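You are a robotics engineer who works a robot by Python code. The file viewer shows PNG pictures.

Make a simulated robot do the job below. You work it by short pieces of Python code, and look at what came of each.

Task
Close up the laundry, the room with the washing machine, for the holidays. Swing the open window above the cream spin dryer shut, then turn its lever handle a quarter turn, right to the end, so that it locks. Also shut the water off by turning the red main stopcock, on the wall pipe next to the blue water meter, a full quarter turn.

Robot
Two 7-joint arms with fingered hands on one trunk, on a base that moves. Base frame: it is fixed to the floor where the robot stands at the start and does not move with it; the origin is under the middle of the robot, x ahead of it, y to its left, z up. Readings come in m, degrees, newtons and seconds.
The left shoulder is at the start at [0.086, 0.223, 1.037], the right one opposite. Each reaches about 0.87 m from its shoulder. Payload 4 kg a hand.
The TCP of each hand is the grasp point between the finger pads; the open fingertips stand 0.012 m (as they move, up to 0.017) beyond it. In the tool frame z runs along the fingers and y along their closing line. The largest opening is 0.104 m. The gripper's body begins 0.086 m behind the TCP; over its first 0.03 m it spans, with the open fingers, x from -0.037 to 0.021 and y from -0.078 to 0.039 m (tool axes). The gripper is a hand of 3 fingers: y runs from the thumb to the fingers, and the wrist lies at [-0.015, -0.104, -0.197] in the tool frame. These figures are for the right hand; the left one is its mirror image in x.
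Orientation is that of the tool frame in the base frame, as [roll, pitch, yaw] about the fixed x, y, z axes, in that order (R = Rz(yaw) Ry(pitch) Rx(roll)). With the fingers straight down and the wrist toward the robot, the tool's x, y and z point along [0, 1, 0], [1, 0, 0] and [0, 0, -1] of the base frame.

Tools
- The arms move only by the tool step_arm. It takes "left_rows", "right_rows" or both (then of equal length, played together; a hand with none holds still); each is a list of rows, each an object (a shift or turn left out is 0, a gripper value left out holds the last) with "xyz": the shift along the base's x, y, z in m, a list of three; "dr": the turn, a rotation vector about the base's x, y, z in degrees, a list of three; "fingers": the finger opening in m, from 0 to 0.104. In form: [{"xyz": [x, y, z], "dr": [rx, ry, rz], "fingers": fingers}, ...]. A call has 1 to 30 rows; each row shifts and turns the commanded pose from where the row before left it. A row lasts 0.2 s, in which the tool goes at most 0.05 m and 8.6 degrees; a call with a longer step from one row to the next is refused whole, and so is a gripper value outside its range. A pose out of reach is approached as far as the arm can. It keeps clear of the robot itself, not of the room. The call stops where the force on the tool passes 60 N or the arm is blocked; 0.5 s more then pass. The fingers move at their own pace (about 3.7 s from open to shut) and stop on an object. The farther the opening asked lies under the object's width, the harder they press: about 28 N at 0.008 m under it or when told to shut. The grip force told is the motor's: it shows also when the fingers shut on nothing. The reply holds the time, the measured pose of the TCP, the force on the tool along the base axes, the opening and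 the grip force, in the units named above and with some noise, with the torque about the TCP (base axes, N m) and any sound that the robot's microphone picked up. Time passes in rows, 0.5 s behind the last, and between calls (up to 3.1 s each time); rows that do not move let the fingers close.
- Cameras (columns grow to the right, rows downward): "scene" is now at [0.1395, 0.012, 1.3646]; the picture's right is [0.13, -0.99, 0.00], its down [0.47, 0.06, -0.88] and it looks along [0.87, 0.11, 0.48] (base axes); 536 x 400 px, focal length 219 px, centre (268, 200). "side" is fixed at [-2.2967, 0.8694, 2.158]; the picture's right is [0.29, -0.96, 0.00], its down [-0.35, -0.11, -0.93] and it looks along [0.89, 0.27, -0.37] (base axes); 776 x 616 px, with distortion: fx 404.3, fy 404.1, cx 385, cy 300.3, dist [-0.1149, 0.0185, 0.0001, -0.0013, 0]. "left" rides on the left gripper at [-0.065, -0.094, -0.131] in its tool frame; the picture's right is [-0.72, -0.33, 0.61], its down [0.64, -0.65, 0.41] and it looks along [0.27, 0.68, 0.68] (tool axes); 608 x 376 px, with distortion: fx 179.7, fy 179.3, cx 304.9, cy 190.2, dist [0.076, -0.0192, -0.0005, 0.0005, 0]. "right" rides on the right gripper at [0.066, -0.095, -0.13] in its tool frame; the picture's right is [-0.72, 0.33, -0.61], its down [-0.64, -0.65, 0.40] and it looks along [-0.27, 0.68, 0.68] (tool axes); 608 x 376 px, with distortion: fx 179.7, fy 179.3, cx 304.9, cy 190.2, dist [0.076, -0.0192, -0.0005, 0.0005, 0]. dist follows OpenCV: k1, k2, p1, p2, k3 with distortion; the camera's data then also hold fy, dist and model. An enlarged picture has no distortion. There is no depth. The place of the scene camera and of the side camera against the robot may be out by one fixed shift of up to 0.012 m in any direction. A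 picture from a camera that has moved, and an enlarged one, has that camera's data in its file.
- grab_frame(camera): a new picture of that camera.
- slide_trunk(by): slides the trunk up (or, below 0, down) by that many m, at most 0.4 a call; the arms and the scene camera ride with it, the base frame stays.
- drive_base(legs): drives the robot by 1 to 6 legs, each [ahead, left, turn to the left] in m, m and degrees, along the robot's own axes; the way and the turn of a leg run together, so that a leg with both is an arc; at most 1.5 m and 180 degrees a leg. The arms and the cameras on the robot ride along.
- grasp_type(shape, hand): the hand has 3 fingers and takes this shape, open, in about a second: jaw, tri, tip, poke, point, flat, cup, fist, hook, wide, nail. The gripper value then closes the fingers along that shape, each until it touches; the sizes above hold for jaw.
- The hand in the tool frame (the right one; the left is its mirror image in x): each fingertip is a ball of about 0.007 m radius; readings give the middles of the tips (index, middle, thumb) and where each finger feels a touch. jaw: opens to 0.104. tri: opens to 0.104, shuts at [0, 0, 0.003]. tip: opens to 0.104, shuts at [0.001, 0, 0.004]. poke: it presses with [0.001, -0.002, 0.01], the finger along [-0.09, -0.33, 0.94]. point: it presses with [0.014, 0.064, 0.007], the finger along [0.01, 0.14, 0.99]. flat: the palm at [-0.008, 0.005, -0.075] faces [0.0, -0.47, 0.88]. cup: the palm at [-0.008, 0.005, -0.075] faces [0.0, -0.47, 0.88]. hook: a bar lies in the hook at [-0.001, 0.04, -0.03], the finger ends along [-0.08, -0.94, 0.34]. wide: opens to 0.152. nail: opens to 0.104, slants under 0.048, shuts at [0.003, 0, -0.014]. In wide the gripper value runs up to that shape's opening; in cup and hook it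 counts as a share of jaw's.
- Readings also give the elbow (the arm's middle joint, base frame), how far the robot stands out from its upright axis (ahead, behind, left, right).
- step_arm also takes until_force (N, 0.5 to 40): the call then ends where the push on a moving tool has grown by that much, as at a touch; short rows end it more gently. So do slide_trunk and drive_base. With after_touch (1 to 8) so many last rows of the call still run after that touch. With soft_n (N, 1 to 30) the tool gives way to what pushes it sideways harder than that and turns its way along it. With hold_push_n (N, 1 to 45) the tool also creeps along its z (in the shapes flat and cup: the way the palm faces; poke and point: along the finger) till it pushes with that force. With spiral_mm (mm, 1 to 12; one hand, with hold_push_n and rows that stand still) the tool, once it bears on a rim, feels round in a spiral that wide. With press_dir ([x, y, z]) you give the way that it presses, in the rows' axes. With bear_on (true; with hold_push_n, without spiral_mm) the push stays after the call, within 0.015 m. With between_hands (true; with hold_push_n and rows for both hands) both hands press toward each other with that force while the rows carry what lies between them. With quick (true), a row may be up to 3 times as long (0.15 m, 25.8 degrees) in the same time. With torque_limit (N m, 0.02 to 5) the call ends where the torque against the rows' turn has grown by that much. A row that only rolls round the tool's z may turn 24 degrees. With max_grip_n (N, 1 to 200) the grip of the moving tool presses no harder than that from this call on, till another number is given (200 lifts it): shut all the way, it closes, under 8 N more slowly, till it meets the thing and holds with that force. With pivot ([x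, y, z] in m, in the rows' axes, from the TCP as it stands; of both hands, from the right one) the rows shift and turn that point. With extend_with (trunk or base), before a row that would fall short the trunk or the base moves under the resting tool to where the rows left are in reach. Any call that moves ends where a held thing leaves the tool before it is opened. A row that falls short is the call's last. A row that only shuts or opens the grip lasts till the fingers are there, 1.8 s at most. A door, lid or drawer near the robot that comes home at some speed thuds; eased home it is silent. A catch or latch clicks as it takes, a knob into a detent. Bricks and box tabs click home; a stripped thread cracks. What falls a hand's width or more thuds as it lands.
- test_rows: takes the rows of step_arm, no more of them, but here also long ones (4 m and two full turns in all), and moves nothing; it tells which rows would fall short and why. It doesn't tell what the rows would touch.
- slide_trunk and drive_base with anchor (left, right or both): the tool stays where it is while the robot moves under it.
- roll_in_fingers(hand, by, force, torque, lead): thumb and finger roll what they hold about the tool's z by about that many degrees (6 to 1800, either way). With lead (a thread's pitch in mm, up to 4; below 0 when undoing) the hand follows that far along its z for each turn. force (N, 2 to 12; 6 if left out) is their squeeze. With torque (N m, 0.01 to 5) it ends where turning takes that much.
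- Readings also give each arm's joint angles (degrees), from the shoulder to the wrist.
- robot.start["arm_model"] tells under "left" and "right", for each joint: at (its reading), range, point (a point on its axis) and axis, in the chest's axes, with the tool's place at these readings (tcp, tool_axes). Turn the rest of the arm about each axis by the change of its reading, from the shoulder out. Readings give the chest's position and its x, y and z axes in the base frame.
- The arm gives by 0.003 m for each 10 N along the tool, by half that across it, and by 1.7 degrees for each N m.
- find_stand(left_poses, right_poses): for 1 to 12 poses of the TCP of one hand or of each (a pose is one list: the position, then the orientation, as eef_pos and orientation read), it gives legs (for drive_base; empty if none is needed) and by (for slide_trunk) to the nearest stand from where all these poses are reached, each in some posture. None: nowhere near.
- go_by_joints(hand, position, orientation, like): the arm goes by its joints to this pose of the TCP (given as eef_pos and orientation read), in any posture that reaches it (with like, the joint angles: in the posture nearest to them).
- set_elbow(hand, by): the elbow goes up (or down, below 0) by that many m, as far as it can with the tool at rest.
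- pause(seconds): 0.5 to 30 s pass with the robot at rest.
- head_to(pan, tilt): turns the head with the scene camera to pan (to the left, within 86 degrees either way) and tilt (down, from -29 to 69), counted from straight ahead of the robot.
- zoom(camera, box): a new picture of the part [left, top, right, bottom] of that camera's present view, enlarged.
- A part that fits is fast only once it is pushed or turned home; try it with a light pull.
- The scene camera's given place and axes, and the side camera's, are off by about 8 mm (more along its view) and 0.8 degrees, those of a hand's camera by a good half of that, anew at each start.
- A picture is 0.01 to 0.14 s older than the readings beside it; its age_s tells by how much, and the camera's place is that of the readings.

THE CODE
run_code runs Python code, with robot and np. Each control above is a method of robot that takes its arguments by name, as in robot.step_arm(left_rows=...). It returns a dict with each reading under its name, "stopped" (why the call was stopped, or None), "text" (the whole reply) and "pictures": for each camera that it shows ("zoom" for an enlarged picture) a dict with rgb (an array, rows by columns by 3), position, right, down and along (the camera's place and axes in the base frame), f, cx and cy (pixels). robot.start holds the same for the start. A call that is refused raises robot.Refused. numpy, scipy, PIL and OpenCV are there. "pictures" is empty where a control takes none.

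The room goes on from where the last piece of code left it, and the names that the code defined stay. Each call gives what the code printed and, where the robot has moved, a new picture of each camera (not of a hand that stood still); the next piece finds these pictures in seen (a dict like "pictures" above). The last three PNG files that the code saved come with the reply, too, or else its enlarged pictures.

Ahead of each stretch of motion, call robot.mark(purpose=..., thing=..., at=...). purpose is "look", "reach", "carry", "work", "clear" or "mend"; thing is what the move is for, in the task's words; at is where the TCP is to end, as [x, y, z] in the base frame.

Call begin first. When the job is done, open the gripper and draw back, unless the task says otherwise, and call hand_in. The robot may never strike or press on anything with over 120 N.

Request:
begin()

```text
The code runs in /workdir/runs/start0.
time: 0.0
left_eef_pos: [0.5358, 0.2834, 0.9799]
left_orientation: [-179.9, 0.0, 89.9]
left_contact_force: [0.7, 0.0, 0.2]
left_moment: [-0.01, 0.01, 0.02]
left_finger_gap: 0.1035
left_finger_force: 0.1
left_shape: jaw
left_fingertips: [[-0.0062, 0.0578, 0.0033], [0.011, 0.0593, 0.0044], [0.0004, -0.0588, 0.0014]]
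left_joint angles: [50.0, 76.8, -19.1, 118.6, 72.4, -91.5, 46.1]
left_elbow: [0.2333, 0.5086, 1.0319]
right_eef_pos: [0.5048, -0.0677, 0.9805]
right_orientation: [-179.9, 0.0, 90.1]
right_contact_force: [-0.2, -0.9, 0.9]
right_moment: [-0.01, 0.0, 0.03]
right_finger_gap: 0.1037
right_finger_force: 0.0
right_shape: jaw
right_fingertips: [[0.006, 0.0576, 0.0022], [-0.0105, 0.0596, 0.0045], [0.0005, -0.0584, 0.0027]]
right_joint angles: [82.0, 53.2, -49.1, 122.3, -112.4, 102.4, -101.1]
right_elbow: [0.3628, -0.3896, 1.0811]
trunk travel left (down, up): [-0.445, 0.495]
robot x, y, heading: [0.0021, -0.0008, -0.2]
stands out: [0.612, 0.343, 0.585, 0.458]
chest position: [0.0023, 0.0009, 1.0282]
chest axes: [[1.0, 0.0, -0.0025], [0.0, 1.0, -0.0008], [0.0025, 0.0008, 1.0]]
head pan, tilt: [7.2, -28.6]
at 0 s; pictures: scene, right, left, side
```

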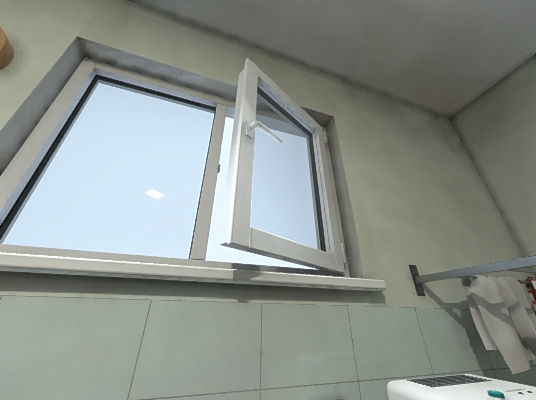

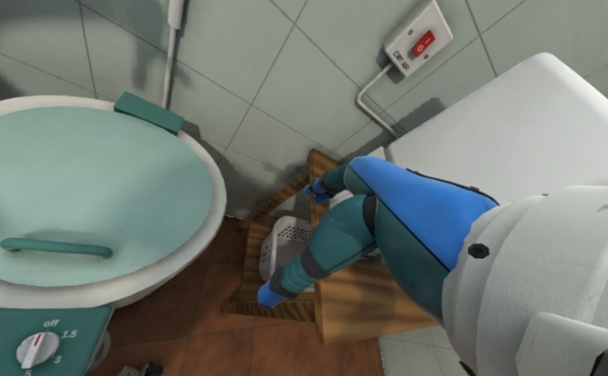

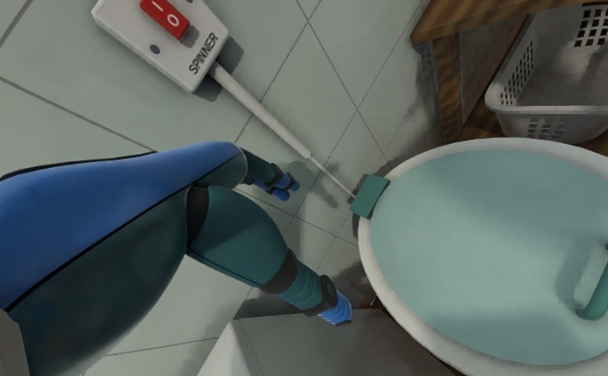

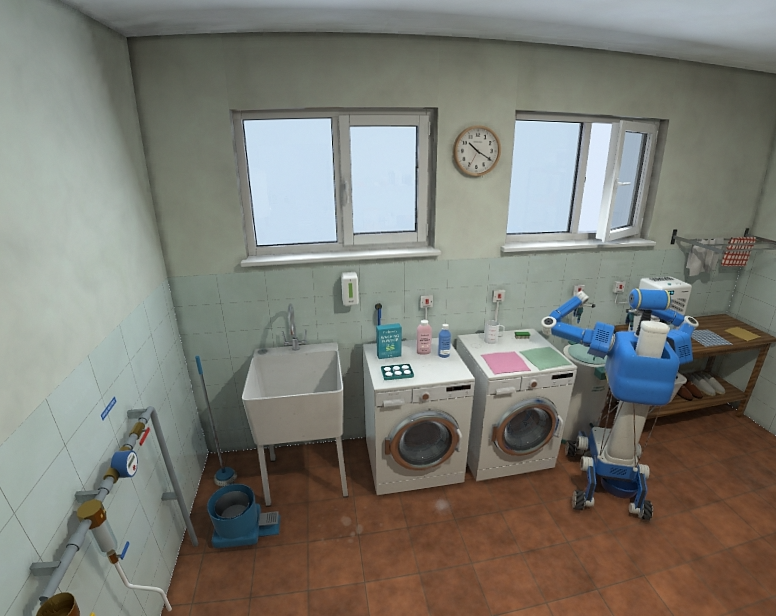

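```python
import numpy as np, cv2, json
from PIL import Image
S=robot.start
print(S.keys())
for k,v in S['pictures'].items():
    print(k,{a:(b if a!='rgb' else b.shape) for a,b in v.items()})
print(json.dumps(S['arm_model'],indent=0)[:3000])
def save(p,name):
    Image.fromarray(p['rgb']).save(name)
z1=robot.zoom(camera='scene',box=[190,40,390,290])['pictures']['zoom']
z2=robot.zoom(camera='side',box=[560,100,690,260])['pictures']['zoom']
z3=robot.zoom(camera='side',box=[60,380,220,540])['pictures']['zoom']
for z in (z1,z2,z3): print({a:(b if a!='rgb' else b.shape) for a,b in z.items()})
```

```text
dict_keys(['stopped', 'text', 'time', 'left_eef_pos', 'left_orientation', 'left_contact_force', 'left_moment', 'left_finger_gap', 'left_finger_force', 'left_shape', 'left_fingertips', 'left_joint angles', 'left_elbow', 'right_eef_pos', 'right_orientation', 'right_contact_force', 'right_moment', 'right_finger_gap', 'right_finger_force', 'right_shape', 'right_fingertips', 'right_joint angles', 'right_elbow', 'trunk travel left (down, up)', 'robot x, y, heading', 'stands out', 'chest position', 'chest axes', 'head pan, tilt', 'pictures', 'arm_model'])
scene {'position': array([0.1395, 0.012 , 1.3646]), 'right': array([ 1.252e-01, -9.921e-01,  5.000e-04]), 'down': array([ 0.4735,  0.0593, -0.8788]), 'along': array([0.8719, 0.1103, 0.4772]), 'f': 219.0, 'cx': 268.0, 'cy': 200.0, 'age_s': 0.063, 'rgb': (400, 536, 3)}
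right {'position': array([ 0.4113, -0.0022,  1.1102]), 'right': array([ 0.3274, -0.7179,  0.6144]), 'down': array([-0.6525, -0.642 , -0.4024]), 'along': array([ 0.6834, -0.2691, -0.6787]), 'f': 179.7, 'cx': 304.9, 'cy': 190.2, 'fy': 179.3, 'dist': array([ 0.076 , -0.0192, -0.0005,  0.0005,  0.    ]), 'model': 'radial', 'age_s': 0.093, 'rgb': (376, 608, 3)}
left {'position': array([0.4426, 0.2173, 1.1109]), 'right': array([-0.3263, -0.7205, -0.6118]), 'down': array([-0.6531,  0.6399, -0.4051]), 'along': array([ 0.6834,  0.2674, -0.6794]), 'f': 179.7, 'cx': 304.9, 'cy': 190.2, 'fy': 179.3, 'dist': array([ 0.076 , -0.0192, -0.0005,  0.0005,  0.    ]), 'model': 'radial', 'age_s': 0.071, 'rgb': (376, 608, 3)}
side {'position': array([-2.2967,  0.8694,  2.158 ]), 'right': array([ 0.2914, -0.9566,  0.    ]), 'down': array([-0.3503, -0.1067, -0.9306]), 'along': array([ 0.8902,  0.2712, -0.3661]), 'f': 404.3, 'cx': 385.0, 'cy': 300.3, 'fy': 404.1, 'dist': array([-1.149e-01,  1.850e-02,  1.000e-04, -1.300e-03,  0.000e+00]), 'model': 'radial', 'age_s': 0.088, 'rgb': (616, 776, 3)}
{
"left": {
"at": [
49.98,
76.83,
-19.08,
118.62,
72.4,
-91.47,
46.09
],
"range": [
[
-66.0,
170.0
],
[
-23.0,
147.0
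],
[
-147.0,
147.0
],
[
2.0,
144.0
],
[
-164.0,
164.0
],
[
-115.0,
115.0
],
[
-172.0,
172.0
]
],
"point": [
[
0.0674,
0.1541,
0.0012
],
[
0.0833,
0.2219,
0.0083
],
[
0.1204,
0.3103,
0.0032
],
[
0.2318,
0.5069,
0.0052
],
[
0.3088,
0.4528,
0.0556
],
[
0.4256,
0.296,
0.1511
],
[
0.4588,
0.2961,
0.1073
]
],
"axis": [
[
0.0007,
-0.9551,
-0.2963
],
[
0.6413,
-0.2269,
0.733
],
[
-0.3872,
-0.9204,
0.0538
],
[
0.4164,
-0.2266,
-0.8805
],
[
-0.5366,
0.7205,
-0.4393
],
[
-0.5736,
-0.6932,
-0.4363
],
[
-0.6049,
-0.0007,
0.7963
]
],
"slides": [
false,
false,
false,
false,
false,
false,
false
],
"tcp": [
0.5308,
0.2811,
-0.0457
],
"tool_axes": [
[
0.0,
1.0,
0.0008
],
[
1.0,
0.0,
0.0038
],
[
0.0038,
0.0008,
-1.0
]
]
},
"right": {
"at": [
82.03,
53.22,
-49.08,
122.34,
-112.39,
102.45,
-101.12
],
"range": [
[
-66.0,
170.0
],
[
-23.0,
147.0
],
[
-147.0,
147.0
],
[
2.0,
144.0
],
[
-164.0,
164.0
],
[
-115.0,
115.0
],
[
-172.0,
172.0
]
],
"point": [
[
0.0674,
-0.1559,
0.0009
],
[
0.0879,
-0.2206,
0.0179
],
[
0.1647,
-0.2778,
0.0245
],
[
0.36,
-0.3884,
0.0512
],
[
0.3908,
-0.2932,
0.0884
],
[
0.3951,
-0.0848,
0.1507
],
[
0.4283,
-0.0847,
0.107
]
],
"axis": [
[
-0.0007,
-0.9556,
0.2947
],
[
-0.1363,
-0.2919,
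-0.9467
],
[
0.8007,
-0.5951,
0.0682
],
[
-0.2791,
-0.2699,
0.9215
],
[
0.0195,
0.9579,
0.2865
],
[
-0.7814,
0.1934,
-0.5934
],
[
0.6049,
0.0008,
-0.7963
]
],
"slides": [
false,
false,
false,
false,
false,
false,
false
],
"tcp": [
0.5003,
-0.0695,
-0.0461
],
"tool_axes": [
[
-0.0001,
1.0,
0.001
],
[
1.0,
0.0001,
0.0039
],
[
0.0039,
0.001,
-1.0
]
]
}
}
{'position': array([0.1395, 0.012 , 1.3646]), 'right': array([ 1.252e-01, -9.921e-01,  5.000e-04]), 'down': array([ 0.4735,  0.0593, -0.8788]), 'along': array([0.8719, 0.1103, 0.4772]), 'f': 350.4, 'cx': 232.8, 'cy': 256.0, 'age_s': 0.063, 'rgb': (400, 536, 3)}
{'position': array([-2.2967,  0.8694,  2.158 ]), 'right': array([ 0.2914, -0.9566,  0.    ]), 'down': array([-0.3503, -0.1067, -0.9306]), 'along': array([ 0.8902,  0.2712, -0.3661]), 'f': 1374.0, 'cx': -493.4, 'cy': 756.2, 'age_s': 0.088, 'rgb': (616, 776, 3)}
{'position': array([-2.2967,  0.8694,  2.158 ]), 'right': array([ 0.2914, -0.9566,  0.    ]), 'down': array([-0.3503, -0.1067, -0.9306]), 'along': array([ 0.8902,  0.2712, -0.3661]), 'f': 1318.0, 'cx': 1259.1, 'cy': -265.9, 'age_s': 0.088, 'rgb': (616, 776, 3)}
at 0 s; pictures: 002_zoom.png, 003_zoom.png, 004_zoom.png
```

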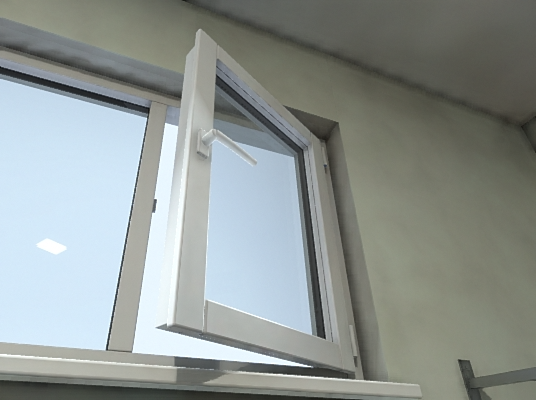

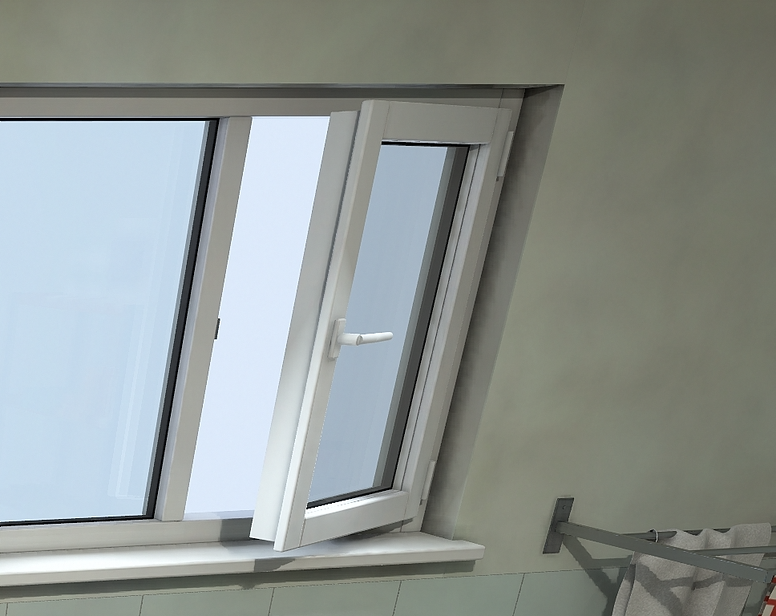

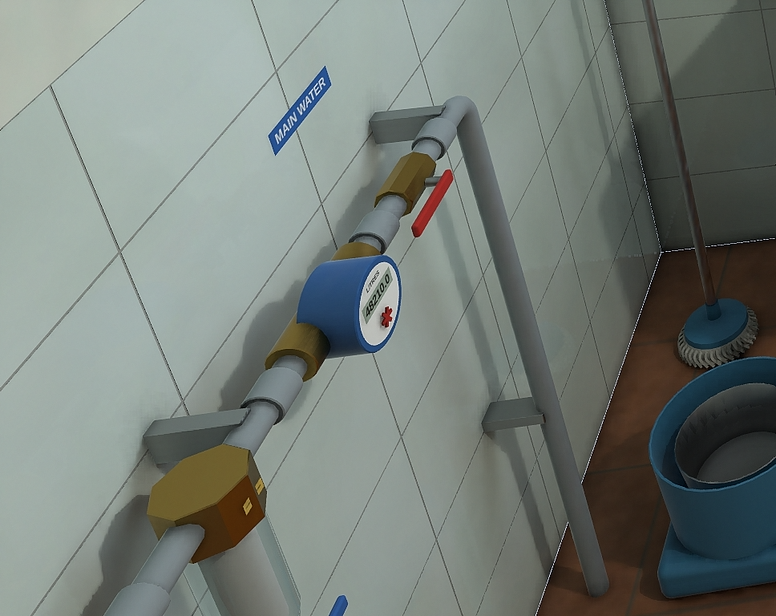

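```python
def ray(p,u,v):
    if 'dist' in p and p.get('dist') is not None:
        K=np.array([[p['f'],0,p['cx']],[0,p.get('fy',p['f']),p['cy']],[0,0,1]])
        xy=cv2.undistortPointsIter(np.array([[[u,v]]],float),K,np.array(p['dist'],float),None,None,(cv2.TERM_CRITERIA_COUNT|cv2.TERM_CRITERIA_EPS,100,1e-10))[0,0]
    else:
        xy=((u-p['cx'])/p['f'],(v-p['cy'])/p['f'])
    d=np.array(p['along'])+xy[0]*np.array(p['right'])+xy[1]*np.array(p['down'])
    return np.array(p['position'],float),d/np.linalg.norm(d)
def proj(p,X):
    d=np.array(X,float)-p['position']
    c=np.array([d@p['right'],d@p['down'],d@p['along']])
    if 'dist' in p and p.get('dist') is not None:
        K=np.array([[p['f'],0,p['cx']],[0,p.get('fy',p['f']),p['cy']],[0,0,1]])
        return cv2.projectPoints(c[None],np.zeros(3),np.zeros(3),K,np.array(p['dist'],float))[0][0,0]
    return np.array([p['cx']+p['f']*c[0]/c[2],p['cy']+p['f']*c[1]/c[2]])
def tri(*rays):
    A=np.zeros((3,3));b=np.zeros(3)
    for o,d in rays:
        M=np.eye(3)-np.outer(d,d);A+=M;b+=M@o
    X=np.linalg.solve(A,b)
    return X,[float(np.linalg.norm(np.cross(X-o,d))) for o,d in rays]
def onplane(r,ax,val):
    o,d=r;return o+d*(val-o[ax])/d[ax]
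def Z(cam,box): return robot.zoom(camera=cam,box=box)['pictures']['zoom']
np.set_printoptions(precision=4,suppress=True)
za=Z('scene',[220,100,310,167])
zb=Z('side',[570,135,699,238])
zc=Z('side',[290,140,419,243])
```

```text
at 0 s; pictures: 005_zoom.png, 006_zoom.png, 007_zoom.png
```

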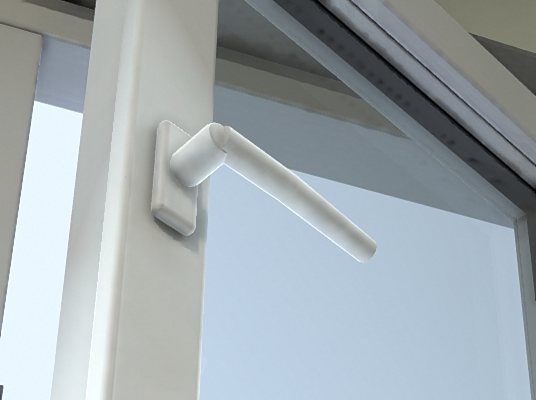

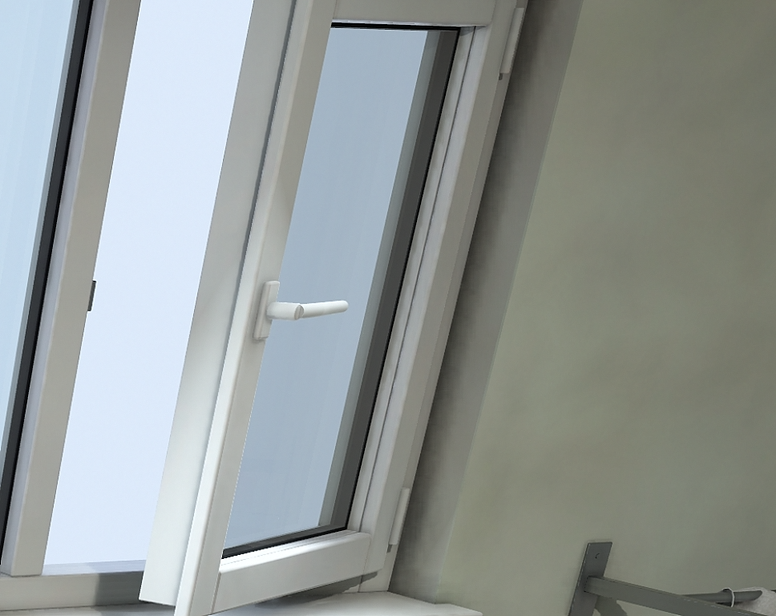

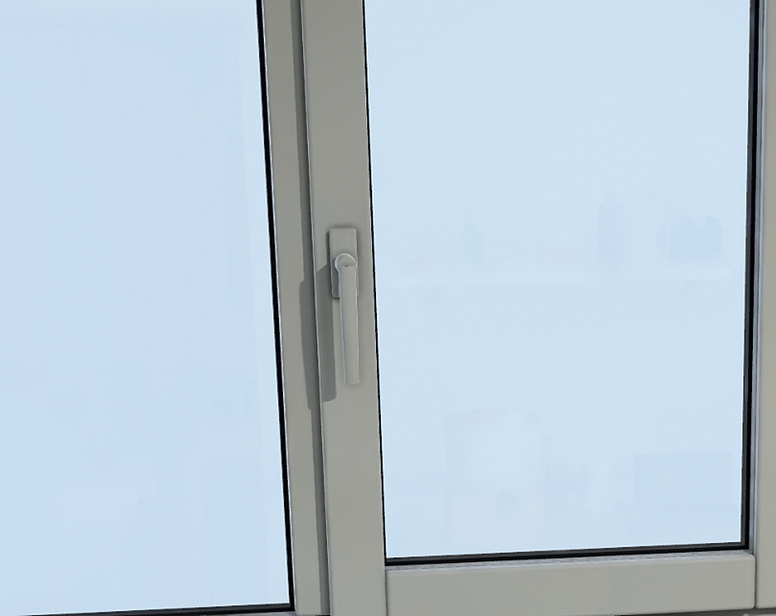

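```python
pts={
'hub_end':(ray(za,220,138),ray(zb,299,312)),
'lever_tip':(ray(za,368,251),ray(zb,346,305)),
'plate_top':(ray(za,178,128),ray(zb,274,282)),
'plate_bot':(ray(za,179,220),ray(zb,264,338)),
'hub_base':(ray(za,183,172),ray(zb,271,310)),
'sash_bot_front':(ray(z1,170,325),ray(z2,283,551)),
'sash_top_front':(ray(z1,200,29),ray(z2,372,100)),
'hinge_low':(ray(z1,354,340),ray(z2,429,482)),
'hinge_up':(ray(z1,324,155),ray(z2,506,154)),
'strike':(ray(z1,155,206),ray(z2,217,328)),
'glass_br':(ray(z1,326,339),ray(z2,392,488)),
'glass_tr':(ray(z1,303,151),ray(z2,470,145)),
'sill_r':(ray(z1,420,385),ray(z2,484,547)),
'recess_tr':(ray(z1,338,122),ray(z2,564,85)),
'mull_br':(ray(z1,132,352),ray(z2,183,520)),
'mull_tr':(ray(z1,166,104),ray(z2,252,117)),
}
for k,v in pts.items():
    X,e=tri(*v);print(k,X,np.round(e,4))
```

```text
hub_end [0.6666 0.1277 1.9501] [0.0119 0.0119]
lever_tip [0.7702 0.0499 1.9519] [0.0119 0.0119]
plate_top [0.6868 0.1578 1.9846] [0.0121 0.0121]
plate_bot [0.6933 0.155  1.9159] [0.0114 0.0114]
hub_base [0.6899 0.1539 1.9506] [0.012 0.012]
sash_bot_front [0.6917 0.1865 1.5438] [0.0016 0.0016]
sash_top_front [0.6667 0.1835 2.3498] [0.0167 0.0167]
hinge_low [ 1.1495 -0.1882  1.6225] [0.0145 0.0145]
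hinge_up [ 1.1022 -0.1743  2.273 ] [0.0202 0.0202]
strike [0.9014 0.3341 1.9508] [0.0078 0.0078]
glass_br [ 1.1046 -0.107   1.6147] [0.0141 0.0141]
glass_tr [ 1.0912 -0.1036  2.2905] [0.0185 0.0185]
sill_r [ 1.0884 -0.3069  1.4958] [0.0191 0.0191]
recess_tr [ 1.0654 -0.2329  2.3905] [0.0215 0.0215]
mull_br [0.9072 0.3388 1.5534] [0.0011 0.0011]
mull_tr [0.8759 0.3373 2.339 ] [0.0142 0.0142]
at 0 s; pictures: none, as the robot has not moved
```

```python
zr=Z('side',[520,270,720,430])
zr2=Z('side',[520,390,720,550])
zr3=Z('side',[540,270,669,373])
```

```text
at 0 s; pictures: 008_zoom.png, 009_zoom.png, 010_zoom.png
```

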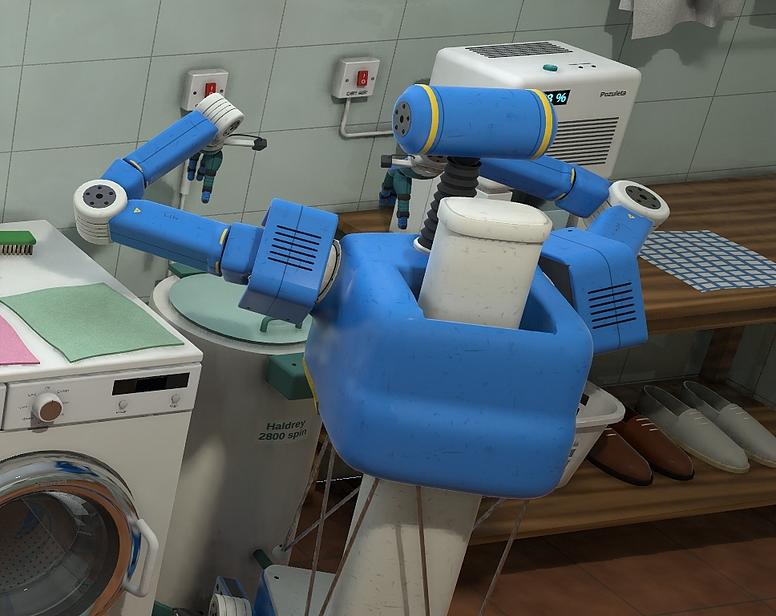

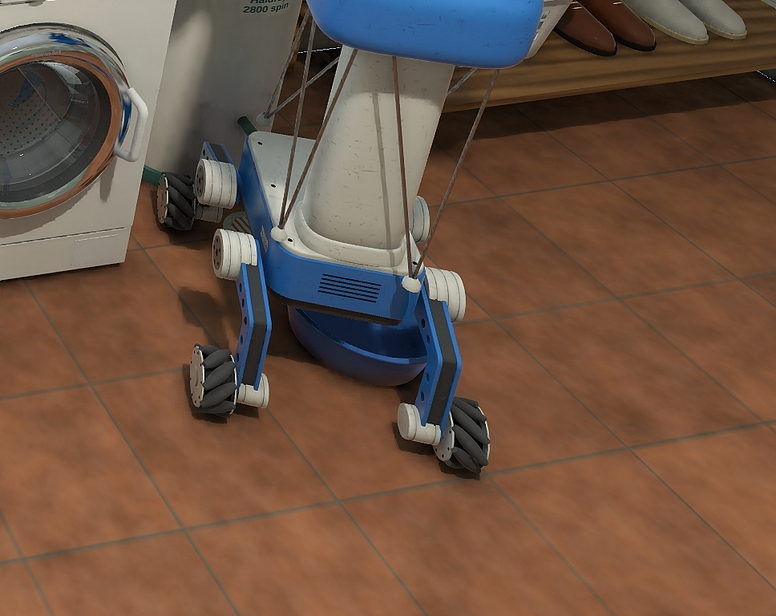

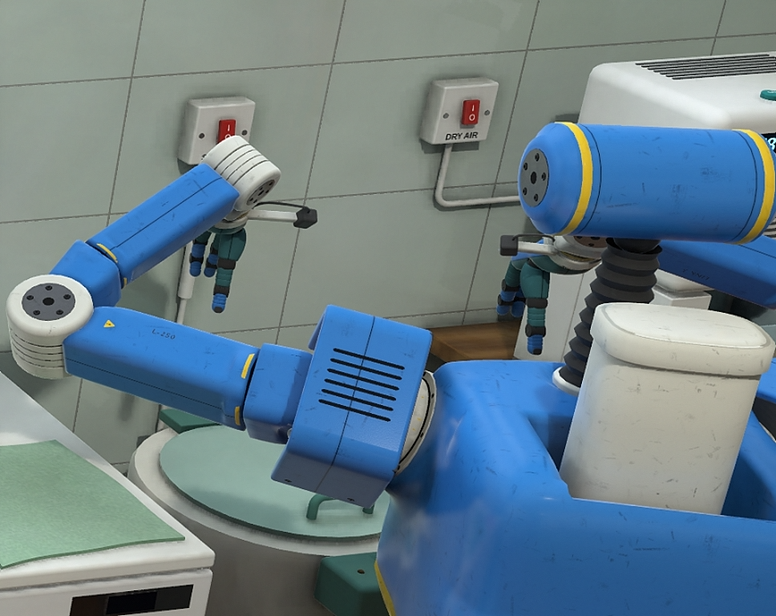

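```python
from scipy.spatial.transform import Rotation as Rot
from scipy.optimize import least_squares
def segs(p,minlen=40):
    g=cv2.cvtColor(p['rgb'],cv2.COLOR_RGB2GRAY)
    L=cv2.createLineSegmentDetector().detect(g)[0]
    out=[]
    if L is None: return out
    for x1,y1,x2,y2 in L.reshape(-1,4):
        l=np.hypot(x2-x1,y2-y1)
        if l<minlen: continue
        d1=ray(p,x1,y1)[1];d2=ray(p,x2,y2)[1]
        n=np.cross(d1,d2);a=np.linalg.norm(n)
        out.append(np.r_[n/a,l,a])
    return out
def manh(Ls,yaw0,thr=(0.03,0.015,0.008,0.005)):
    Ls=np.array(Ls);R=Rot.from_euler('z',yaw0,degrees=True)
    for t in thr:
        D=np.abs(Ls[:,:3]@R.as_matrix());k=D.argmin(1);m=D.min(1)<t
        def f(x):
            M=(Rot.from_rotvec(x)*R).as_matrix()
            return np.einsum('ij,ji->i',Ls[m,:3],M[:,k[m]])*Ls[m,3]
        s=least_squares(f,np.zeros(3),loss='soft_l1',f_scale=0.2)
        R=Rot.from_rotvec(s.x)*R
    return R,[int((m&(k==i)).sum()) for i in range(3)],np.std(s.fun)
Ls=[]
for x in range(0,776-193,194):
    for y in range(0,616-153,154):
        Ls+=segs(Z('side',[x,y,x+194,y+154]))
Rs,n,sd=manh(Ls,24);print('side',Rs.as_euler('xyz',degrees=True),n,sd)
Lh=[]
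for x in range(0,536-177,178):
    for y in range(0,400-132,133):
        Lh+=segs(Z('scene',[x,y,x+178,y+133]))
Rh,n,sd=manh(Lh,24);print('scene',Rh.as_euler('xyz',degrees=True),n,sd)
for c in ('left','right'):
    L=[]
    for x in range(0,608-201,202):
        for y in range(0,376-124,125):
            L+=segs(Z(c,[x,y,x+202,y+125]))
    R_,n,sd=manh(L,24);print(c,R_.as_euler('xyz',degrees=True),n,sd)
def Rm(o): return Rot.from_euler('xyz',o,degrees=True).as_matrix()
for h in ('left','right'):
    for t in S[h+'_fingertips']:
        X=np.array(S[h+'_eef_pos'])+Rm(S[h+'_orientation'])@np.array(t)
        print(h,X,proj(zr3,X))
    print(proj(zr3,S['pictures'][h]['position']),proj(zr3,S[h+'_elbow']))
save(zr3,'a.png')
```

```text
side [-0.5992 -0.1321 26.5301] [156, 306, 344] 0.16572097482229975
scene [ 0.3535 -0.1589 26.1337] [5, 96, 68] 0.15774988185790803
left [ 0.1643 -0.0448 25.8536] [12, 62, 42] 0.1690672745102335
right [-0.1821  0.4812 25.5541] [15, 52, 52] 0.16724711508835619
left [0.5936 0.2771 0.9765] [224.5699 300.3684]
left [0.5951 0.2943 0.9754] [210.0972 299.0986]
left [0.477  0.2839 0.9786] [232.7122 334.5459]
[315.7648 255.4477] [ 66.4983 354.531 ]
right [ 0.5624 -0.0616  0.9782] [520.1265 341.282 ]
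right [ 0.5644 -0.0781  0.9759] [533.9698 343.9088]
right [ 0.4464 -0.0673  0.9779] [551.2275 381.5336]
[524.0139 287.2425] [918.294  368.8374]
at 0 s; pictures: a.png
```

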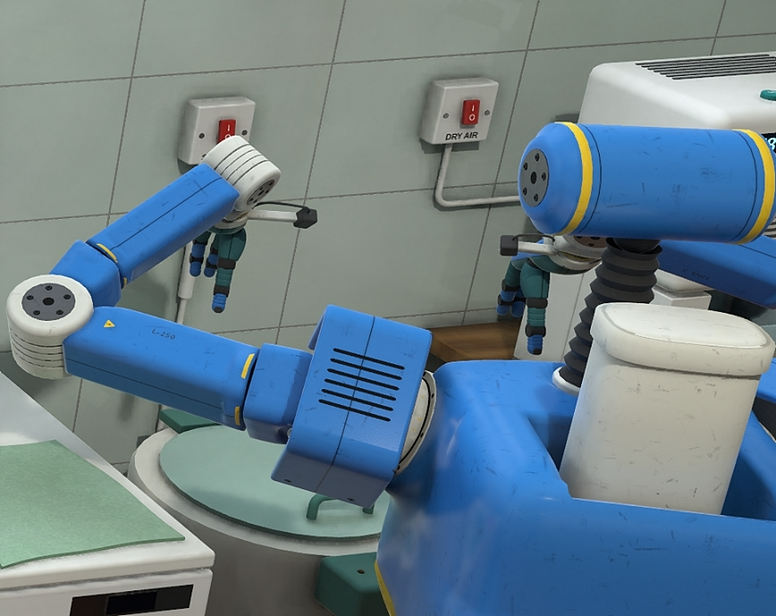

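```python
def corr(p,Cc,dp=np.zeros(3)):
    # Cc: correction in the camera's own frame
    q=dict(p);M=np.c_[p['right'],p['down'],p['along']];M2=M@Cc
    q['right'],q['down'],q['along']=M2[:,0],M2[:,1],M2[:,2];q['position']=np.array(p['position'])+M@dp
    return q
def camC(p,Rfound,yaw):
    M=np.c_[p['right'],p['down'],p['along']]
    return np.linalg.inv(M)@(Rot.from_euler('z',yaw,degrees=True)*Rfound.inv()).as_matrix()@M
obs=[(209,272),(195,271),(218,307),(503,313),(517,315),(534,349)]
tips=[np.array(S[h+'_eef_pos'])+Rm(S[h+'_orientation'])@np.array(t) for h in ('left','right') for t in S[h+'_fingertips']]
for yaw in (25.6,25.8,26,26.2,26.4):
    q=corr(zr3,camC(zr3,Rs,yaw))
    print(yaw,np.mean([proj(q,X)-o for X,o in zip(tips,obs)],0))
YAW=26.0
Cs=camC(zr3,Rs,YAW);Ch=camC(z1,Rh,YAW)
RW=Rot.from_euler('z',YAW,degrees=True).as_matrix()
def W(X): return RW.T@np.array(X,float)
def B(X): return RW@np.array(X,float)
Za,Z1=corr(za,Ch),corr(z1,Ch);Zb,Z2=corr(zb,Cs),corr(z2,Cs)
pts={
'hub_end':(ray(Za,220,138),ray(Zb,299,312)),
'lever_tip':(ray(Za,368,251),ray(Zb,346,305)),
'plate_top':(ray(Za,178,128),ray(Zb,274,282)),
'plate_bot':(ray(Za,179,220),ray(Zb,264,338)),
'hub_base':(ray(Za,183,172),ray(Zb,271,310)),
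'sash_bot_front':(ray(Z1,170,325),ray(Z2,283,551)),
'sash_top_front':(ray(Z1,200,29),ray(Z2,372,100)),
'hinge_low':(ray(Z1,354,340),ray(Z2,429,482)),
'hinge_up':(ray(Z1,324,155),ray(Z2,506,154)),
'strike':(ray(Z1,155,206),ray(Z2,217,328)),
'glass_br':(ray(Z1,326,339),ray(Z2,392,488)),
'glass_tr':(ray(Z1,303,151),ray(Z2,470,145)),
'sill_r':(ray(Z1,420,385),ray(Z2,484,547)),
'recess_tr':(ray(Z1,338,122),ray(Z2,564,85)),
'mull_br':(ray(Z1,132,352),ray(Z2,183,520)),
'mull_tr':(ray(Z1,166,104),ray(Z2,252,117)),
}
for k,v in pts.items():
    X,e=tri(*v);print(k,X,'room',W(X),np.round(e,4))
```

```text
25.6 [-14.6258   1.2851]
25.8 [-5.6264  2.971 ]
26 [3.4035 4.6734]
26.2 [12.4643  6.3923]
26.4 [21.5564  8.1278]
hub_end [0.6381 0.1164 1.9227] room [ 0.6245 -0.1751  1.9227] [0.0026 0.0026]
lever_tip [0.7347 0.041  1.9238] room [ 0.6784 -0.2852  1.9238] [0.0014 0.0014]
plate_top [0.6587 0.1457 1.9568] room [ 0.6559 -0.1578  1.9568] [0.0029 0.0029]
plate_bot [0.6626 0.1428 1.8889] room [ 0.6582 -0.1621  1.8889] [0.0031 0.0031]
hub_base [0.6605 0.1418 1.9231] room [ 0.6559 -0.1621  1.9231] [0.0032 0.0032]
sash_bot_front [0.6445 0.1721 1.5267] room [ 0.6547 -0.1279  1.5267] [0.0005 0.0005]
sash_top_front [0.6466 0.1712 2.3197] room [ 0.6562 -0.1296  2.3197] [0.0035 0.0035]
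hinge_low [ 1.0548 -0.1792  1.6024] room [ 0.8695 -0.6235  1.6024] [0.004 0.004]
hinge_up [ 1.058  -0.1782  2.2392] room [ 0.8728 -0.6239  2.2392] [0.0035 0.0035]
strike [0.8651 0.3165 1.9239] room [ 0.9163 -0.0948  1.9239] [0.0021 0.0021]
glass_br [ 1.014  -0.1029  1.5948] room [ 0.8663 -0.537   1.5948] [0.0059 0.0059]
glass_tr [ 1.0482 -0.1094  2.2563] room [ 0.8942 -0.5578  2.2563] [0.0027 0.0027]
sill_r [ 0.9834 -0.2859  1.4835] room [ 0.7585 -0.6881  1.4835] [0.0049 0.0049]
recess_tr [ 1.026  -0.2362  2.3562] room [ 0.8186 -0.6621  2.3562] [0.0031 0.0031]
mull_br [0.8595 0.3194 1.5373] room [ 0.9126 -0.0897  1.5373] [0.0017 0.0017]
mull_tr [0.8489 0.3211 2.3075] room [ 0.9037 -0.0835  2.3075] [0.003 0.003]
at 0 s; pictures: none, as the robot has not moved
```

```python
PL,PR=S['pictures']['left'],S['pictures']['right']
Zr,Zr2,Zr3=corr(zr,Cs),corr(zr2,Cs),corr(zr3,Cs)
PS=corr(S['pictures']['side'],Cs)
def show(k,X,e=None): print(k,np.round(X,3),'room',np.round(W(X),3),'' if e is None else np.round(e,4))
show('washer fr bottom',onplane(ray(Zr2,122,262),2,0.015))
show('washer fr top',onplane(ray(Zr,201,355),2,0.85))
show('FL wheel',onplane(ray(Zr2,176,202),2,0.06))
show('RL wheel',onplane(ray(Zr2,213,381),2,0.06))
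show('RR wheel',onplane(ray(Zr2,463,436),2,0.06))
show('drain',onplane(ray(Zr2,238,223),2,0.0))
show('dryer hinge',*tri(ray(PL,370,194),ray(PR,149,112)))
show('dryer handle L',*tri(ray(PL,590,310),ray(PR,8,244),ray(Zr3,313,508)))
show('bench back-left',*tri(ray(PL,412,35),ray(PR,312,150)))
for uv in [(225,200),(200,250),(150,284),(100,300),(200,148),(100,100)]:
    show('dryer rim',onplane(ray(PR,*uv),2,0.70))
for uv in [(113,307),(36,352),(88,372)]:
    show('dryer ctl',onplane(ray(PR,*uv),2,0.66))
for uv in [(325,344),(437,322),(312,150)]:
    show('bench',onplane(ray(PR,*uv),2,0.75))
show('bench foot',onplane(ray(PR,224,310),2,0.0))
show('room corner',onplane(ray(PS,208,453),2,0))
show('left wall',onplane(ray(PS,165,600),2,0))
show('pipe foot',onplane(ray(PS,195,546),2,0))
show('sink leg',onplane(ray(PS,268,505),2,0));show('sink leg',onplane(ray(PS,345,496),2,0))
show('bucket',onplane(ray(PS,214,549),2,0));show('bucket',onplane(ray(PS,279,533),2,0))
show('washer2',onplane(ray(PS,377,495),2,0));show('washer2',onplane(ray(PS,465,482),2,0))
zq=Z('right',[0,190,300,376]);zq2=Z('side',[540,390,640,470]);zq3=Z('side',[250,440,550,616])
```

```text
washer fr bottom [0.081 0.332 0.015] room [0.218 0.263 0.015] 
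washer fr top [0.07  0.332 0.85 ] room [0.209 0.267 0.85 ] 
FL wheel [0.252 0.208 0.06 ] room [0.318 0.076 0.06 ] 
RL wheel [-0.238  0.208  0.06 ] room [-0.123  0.291  0.06 ] 
RR wheel [-0.241 -0.209  0.06 ] room [-0.308 -0.082  0.06 ] 
drain [0.292 0.064 0.   ] room [ 0.291 -0.071  0.   ] 
dryer hinge [0.68  0.227 0.715] room [ 0.711 -0.094  0.715] [0.0031 0.0031]
dryer handle L [0.407 0.141 0.75 ] room [ 0.428 -0.051  0.75 ] [0.0062 0.007  0.0091]
bench back-left [ 0.926 -0.095  0.776] room [ 0.791 -0.492  0.776] [0.0092 0.0092]
dryer rim [0.625 0.003 0.7  ] room [ 0.563 -0.272  0.7  ] 
dryer rim [ 0.512 -0.027  0.7  ] room [ 0.449 -0.249  0.7  ] 
dryer rim [ 0.438 -0.002  0.7  ] room [ 0.393 -0.194  0.7  ] 
dryer rim [0.401 0.032 0.7  ] room [ 0.374 -0.147  0.7  ] 
dryer rim [0.695 0.123 0.7  ] room [ 0.678 -0.194  0.7  ] 
dryer rim [0.641 0.284 0.7  ] room [ 0.7   -0.025  0.7  ] 
dryer ctl [0.399 0.015 0.66 ] room [ 0.365 -0.162  0.66 ] 
dryer ctl [0.332 0.045 0.66 ] room [ 0.318 -0.105  0.66 ] 
dryer ctl [ 0.333 -0.02   0.66 ] room [ 0.291 -0.164  0.66 ] 
bench [ 0.48  -0.336  0.75 ] room [ 0.285 -0.512  0.75 ] 
bench [ 0.721 -0.826  0.75 ] room [ 0.286 -1.059  0.75 ] 
bench [ 0.948 -0.1    0.75 ] room [ 0.808 -0.506  0.75 ] 
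bench foot [ 0.523 -0.344  0.   ] room [ 0.319 -0.538  0.   ] 
room corner [-0.46   2.833  0.   ] room [0.829 2.748 0.   ] 
left wall [-1.48   2.333  0.   ] room [-0.308  2.745  0.   ] 
pipe foot [-1.152  2.395  0.   ] room [0.014 2.658 0.   ] 
sink leg [-0.742  2.139  0.   ] room [0.271 2.248 0.   ] 
sink leg [-0.523  1.689  0.   ] room [0.27  1.747 0.   ] 
bucket [-1.13   2.275  0.   ] room [-0.019  2.54   0.   ] 
bucket [-0.908  1.966  0.   ] room [0.045 2.165 0.   ] 
washer2 [-0.456  1.488  0.   ] room [0.242 1.538 0.   ] 
washer2 [-0.191  0.94   0.   ] room [0.24  0.928 0.   ]
at 0 s; pictures: 054_zoom.png, 055_zoom.png, 056_zoom.png
```

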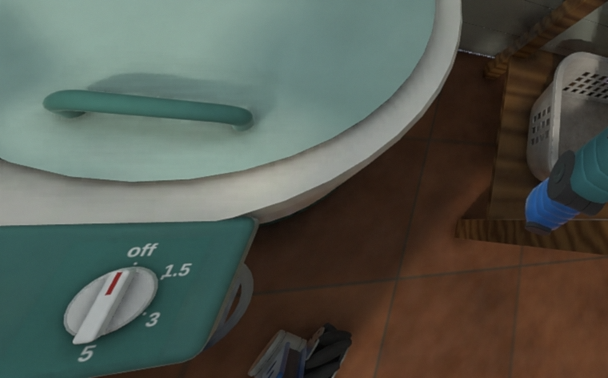

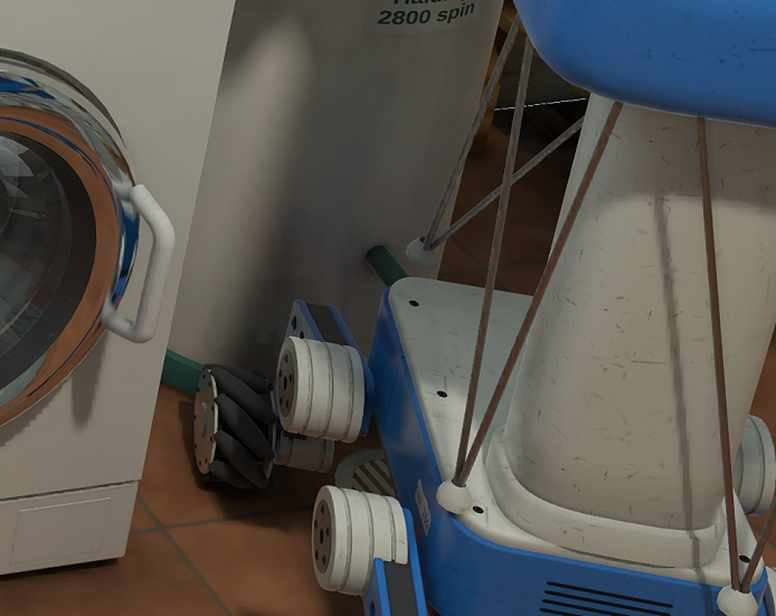

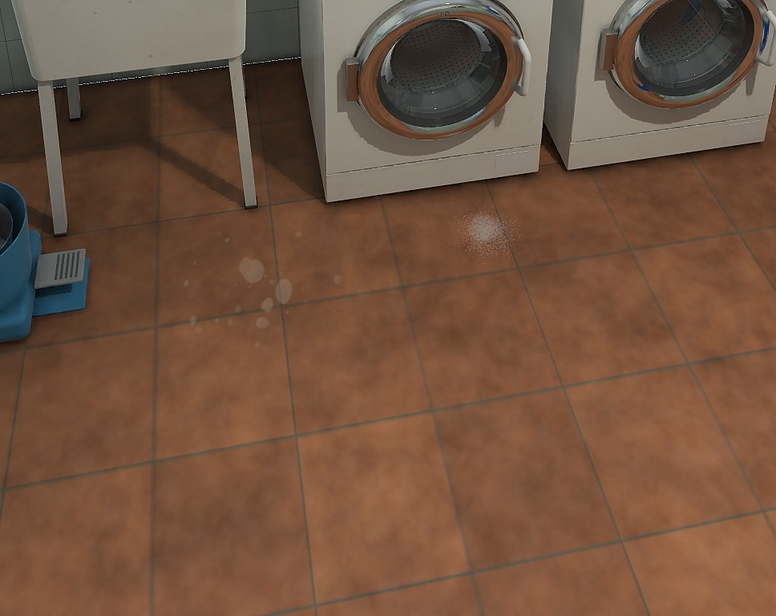

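```python
zq4=Z('side',[565,440,665,520])
im=cv2.resize(zq4['rgb'][200:520,180:620],None,fx=2.5,fy=2.5,interpolation=cv2.INTER_CUBIC)
im=(255*(im/255.)**0.6).astype(np.uint8)
save(zq4,'a.png');Image.fromarray(im).save('b.png')
```

```text
at 0 s; pictures: a.png, b.png
```

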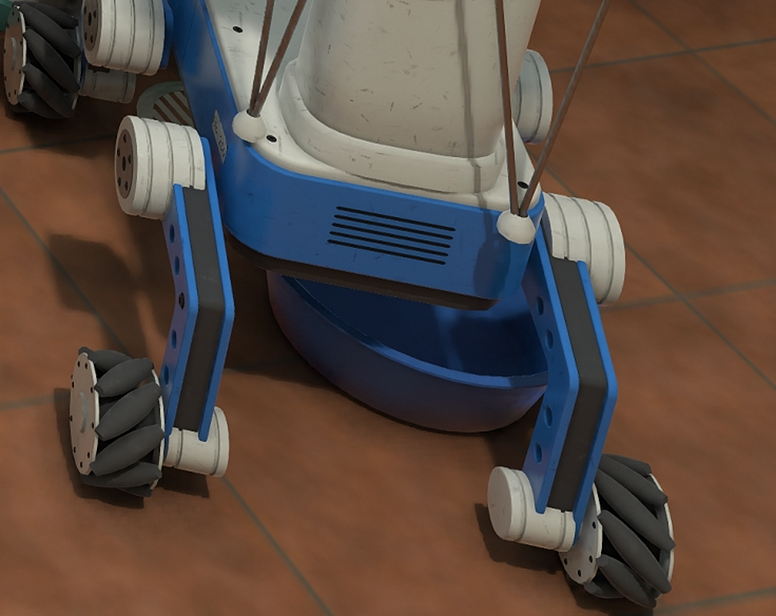

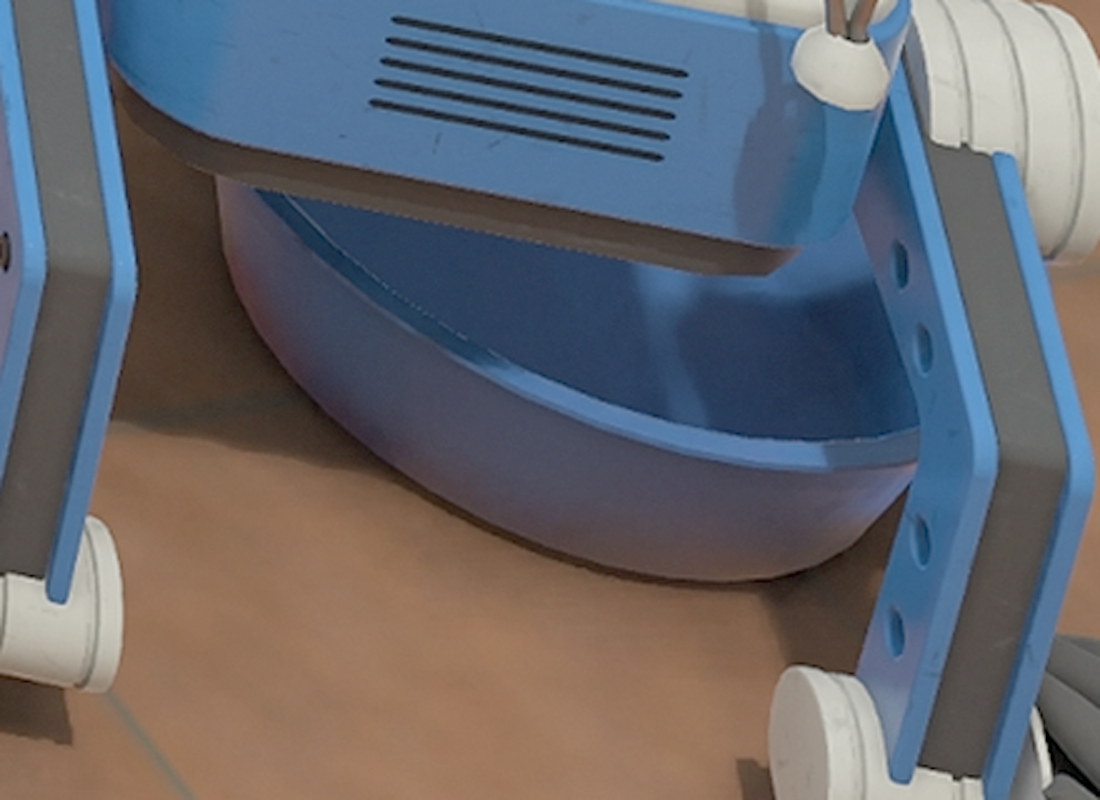

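```python
Zq4=corr(zq4,Cs)
def b2(u,v): return (180+u/2.5,200+v/2.5)
print('bottom')
for uv in [(240,300),(300,390),(400,468),(500,527),(600,563),(700,581),(780,575),(850,548)]:
    show('b',onplane(ray(Zq4,*b2(*uv)),2,0.004))
for h in (0.08,0.10):
    print('rim',h)
    for uv in [(255,190),(330,268),(420,335),(520,390),(620,432),(720,458),(820,466),(915,452)]:
        show('r',onplane(ray(Zq4,*b2(*uv)),2,h))
show('RL motor inner',onplane(ray(Zq4,222,441),2,0.062))
show('RR motor inner',onplane(ray(Zq4,501,502),2,0.062))
show('RL hub',onplane(ray(Zq4,83,417),2,0.062))
show('FL hub',onplane(ray(Zq4,13,50),2,0.062))
show('FR wheel top',onplane(ray(zq,328,340),2,0.09))
show('FR motor',onplane(ray(zq,265,352),2,0.08))
```

```text
bottom
b [-0.006  0.014  0.004] room [0.001 0.015 0.004] 
b [-0.048  0.001  0.004] room [-0.042  0.022  0.004] 
b [-0.078 -0.028  0.004] room [-0.082  0.009  0.004] 
b [-0.098 -0.059  0.004] room [-0.114 -0.01   0.004] 
b [-0.105 -0.092  0.004] room [-0.135 -0.036  0.004] 
b [-0.104 -0.127  0.004] room [-0.149 -0.068  0.004] 
b [-0.092 -0.157  0.004] room [-0.152 -0.101  0.004] 
b [-0.071 -0.187  0.004] room [-0.146 -0.137  0.004] 
rim 0.08
r [-0.026  0.027  0.08 ] room [-0.011  0.035  0.08 ] 
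r [-0.06   0.007  0.08 ] room [-0.051  0.032  0.08 ] 
r [-0.086 -0.019  0.08 ] room [-0.085  0.02   0.08 ] 
r [-0.104 -0.05   0.08 ] room [-0.115  0.001  0.08 ] 
r [-0.115 -0.081  0.08 ] room [-0.139 -0.023  0.08 ] 
r [-0.118 -0.114  0.08 ] room [-0.156 -0.051  0.08 ] 
r [-0.112 -0.15   0.08 ] room [-0.166 -0.086  0.08 ] 
r [-0.095 -0.186  0.08 ] room [-0.167 -0.126  0.08 ] 
rim 0.1
r [-0.047  0.035  0.1  ] room [-0.027  0.052  0.1  ] 
r [-0.081  0.015  0.1  ] room [-0.066  0.049  0.1  ] 
r [-0.107 -0.011  0.1  ] room [-0.101  0.037  0.1  ] 
r [-0.125 -0.041  0.1  ] room [-0.13   0.018  0.1  ] 
r [-0.136 -0.072  0.1  ] room [-0.154 -0.005  0.1  ] 
r [-0.139 -0.105  0.1  ] room [-0.171 -0.033  0.1  ] 
r [-0.133 -0.14   0.1  ] room [-0.181 -0.068  0.1  ] 
r [-0.116 -0.176  0.1  ] room [-0.181 -0.108  0.1  ] 
RL motor inner [-0.235  0.117  0.062] room [-0.16   0.208  0.062] 
RR motor inner [-0.236 -0.114  0.062] room [-0.262  0.001  0.062] 
RL hub [-0.242  0.238  0.062] room [-0.113  0.32   0.062] 
FL hub [0.261 0.237 0.062] room [0.339 0.099 0.062] 
FR wheel top [ 0.283 -0.198  0.09 ] room [ 0.168 -0.302  0.09 ] 
FR motor [ 0.243 -0.122  0.08 ] room [ 0.165 -0.216  0.08 ]
at 0 s; pictures: none, as the robot has not moved
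```

```python
AM=S['arm_model']
def fk(h,q,allp=False):
    m=AM[h];R=np.eye(3);t=np.zeros(3);P=[]
    for i in range(7):
        a=np.array(m['axis'][i]);a=a/np.linalg.norm(a);p=np.array(m['point'][i])
        P.append(R@p+t)
        Ri=Rot.from_rotvec(a*np.radians(q[i]-m['at'][i])).as_matrix()
        t=t+R@(p-Ri@p);R=R@Ri
    X=R@np.array(m['tcp'])+t;T=R@np.array(m['tool_axes']).T
    return (X,T,P) if allp else (X,T)
def ik(h,X,T,q0,w=1e-5,marg=2):
    rg=np.array(AM[h]['range']);q0=np.clip(q0,rg[:,0]+marg+.01,rg[:,1]-marg-.01)
    def f(q):
        x,t=fk(h,q)
        return np.r_[x-X,0.2*Rot.from_matrix(t@T.T).as_rotvec(),w*(q-q0)]
    s=least_squares(f,q0,bounds=(rg[:,0]+marg,rg[:,1]-marg),x_scale=30)
    return s.x,np.linalg.norm(s.fun[:6])
HG=np.array([0.871,-0.624,1.923])
def Rz(a): return Rot.from_euler('z',a,degrees=True).as_matrix()
def Rx(a): return Rot.from_euler('x',a,degrees=True).as_matrix()
def Ry(a): return Rot.from_euler('y',a,degrees=True).as_matrix()
def eul(T): return Rot.from_matrix(T).as_euler('xyz',degrees=True)
T0=np.c_[[0,1,0],[0,0,1],[1,0,0]].astype(float)  # z to the wall, fingers on top
print(np.linalg.det(T0))
def wpose(op,turn,r=0.07,G=np.eye(3),n=0.028,L=0.511):
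    p=np.array([-n,L,0])+Rx(turn)@np.array([0,-r,0])
    return B(HG+Rz(op)@p),RW@Rz(op)@Rx(turn)@G@T0
seq=[(25,0),(12,0),(0,0),(0,30),(0,60),(0,90)]
for name,G in [('plain',np.eye(3)),('yaw-15',Rz(-15)),('yaw-25',Rz(-25)),('yaw+15',Rz(15))]:
    P=[wpose(*s,G=G) for s in seq]
    poses=[list(map(float,np.r_[x,eul(t)])) for x,t in P]
    for h in ('left','right'):
        r=robot.find_stand(**{h+'_poses':poses})
        print(name,h,r['text'] if r else None)
    q=np.array(AM['left']['at'])
    for s,(x,t) in zip(seq,P):
        q,e=ik('left',x-np.array([0.002,0.001,1.028+0.49]),t,q)
        print(s,np.round(x,3),np.round(q),round(e,4))
```

```text
1.0
solution.py:74: UserWarning: Gimbal lock detected. Setting third angle to zero since it is not possible to uniquely determine all angles.
plain left legs: [[0.075, -0.075, 0.0], [0.0, 0.0, -60.0]]
by: 0.4
plain right legs: [[0.0, 0.0, 90.0]]
by: 0.4
(25, 0) [0.696 0.077 1.923] [120.  21. -76.  45. -15. -90.  67.] 0.0
(12, 0) [0.763 0.151 1.923] [114.  33. -73.  51. -15. -73.  77.] 0.0
(0, 0) [0.838 0.205 1.923] [112.  32. -74.  31. -19. -46.  92.] 0.0
(0, 30) [0.834 0.213 1.888] [114.  48. -86.  53.  -7. -36.  70.] 0.0
(0, 60) [0.823 0.237 1.862] [ 128.   55. -115.   60.   10.  -17.   53.] 0.0
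(0, 90) [0.807 0.268 1.853] [ 142.   50. -145.   55.   -6.    8.   68.] 0.0
yaw-15 left legs: None
by: None
yaw-15 right legs: [[0.0, 0.0, 90.0]]
by: 0.4
(25, 0) [0.696 0.077 1.923] [113.  31. -64.  65. -19. -85.  67.] 0.0
(12, 0) [0.763 0.151 1.923] [107.  42. -61.  65. -17. -63.  77.] 0.0
(0, 0) [0.838 0.205 1.923] [105.  40. -60.  43. -25. -34.  94.] 0.0
(0, 30) [0.834 0.213 1.888] [116.  52. -90.  52.   4. -19.  72.] 0.0
(0, 60) [0.823 0.237 1.862] [112.  54. -72.  50.  77. -25. -35.] 0.0
(0, 90) [0.807 0.268 1.853] [117.  48. -67.  33.  90. -49. -79.] 0.0
yaw-25 left legs: None
by: None
yaw-25 right legs: None
by: None
(25, 0) [0.696 0.077 1.923] [108.  36. -57.  74. -19. -78.  67.] 0.0
(12, 0) [0.763 0.151 1.923] [101.  45. -53.  70. -16. -53.  77.] 0.0
(0, 0) [0.838 0.205 1.923] [101.  41. -47.  44. -29. -21.  93.] 0.0
(0, 30) [0.834 0.213 1.888] [ 122.   52. -103.   47.   -4.   -5.   97.] 0.0
(0, 60) [0.823 0.237 1.862] [ 130.   48. -123.   36.  -15.   23.  102.] 0.0
(0, 90) [0.807 0.268 1.853] [ 126.   39. -104.   11.  -46.   54.   90.] 0.012
yaw+15 left legs: [[0.075, -0.075, 0.0], [0.0, 0.0, -60.0]]
by: 0.4
yaw+15 right legs: [[0.0, 0.0, 90.0]]
by: 0.4
(25, 0) [0.696 0.077 1.923] [124.   3. -89.  11.  -8. -84.  66.] 0.0116
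(12, 0) [0.763 0.151 1.923] [120.  11. -88.  11.  -8. -69.  77.] 0.0009
(0, 0) [0.838 0.205 1.923] [116.  19. -89.  11.  -9. -49.  90.] 0.0161
(0, 30) [0.834 0.213 1.888] [116.  40. -98.  46. -10. -49.  74.] 0.0
(0, 60) [0.823 0.237 1.862] [ 123.   54. -110.   63.  -10.  -33.   60.] 0.0
(0, 90) [0.807 0.268 1.853] [ 136.   58. -130.   65.  -12.   -9.   51.] 0.0
at 0 s; pictures: scene, side
```

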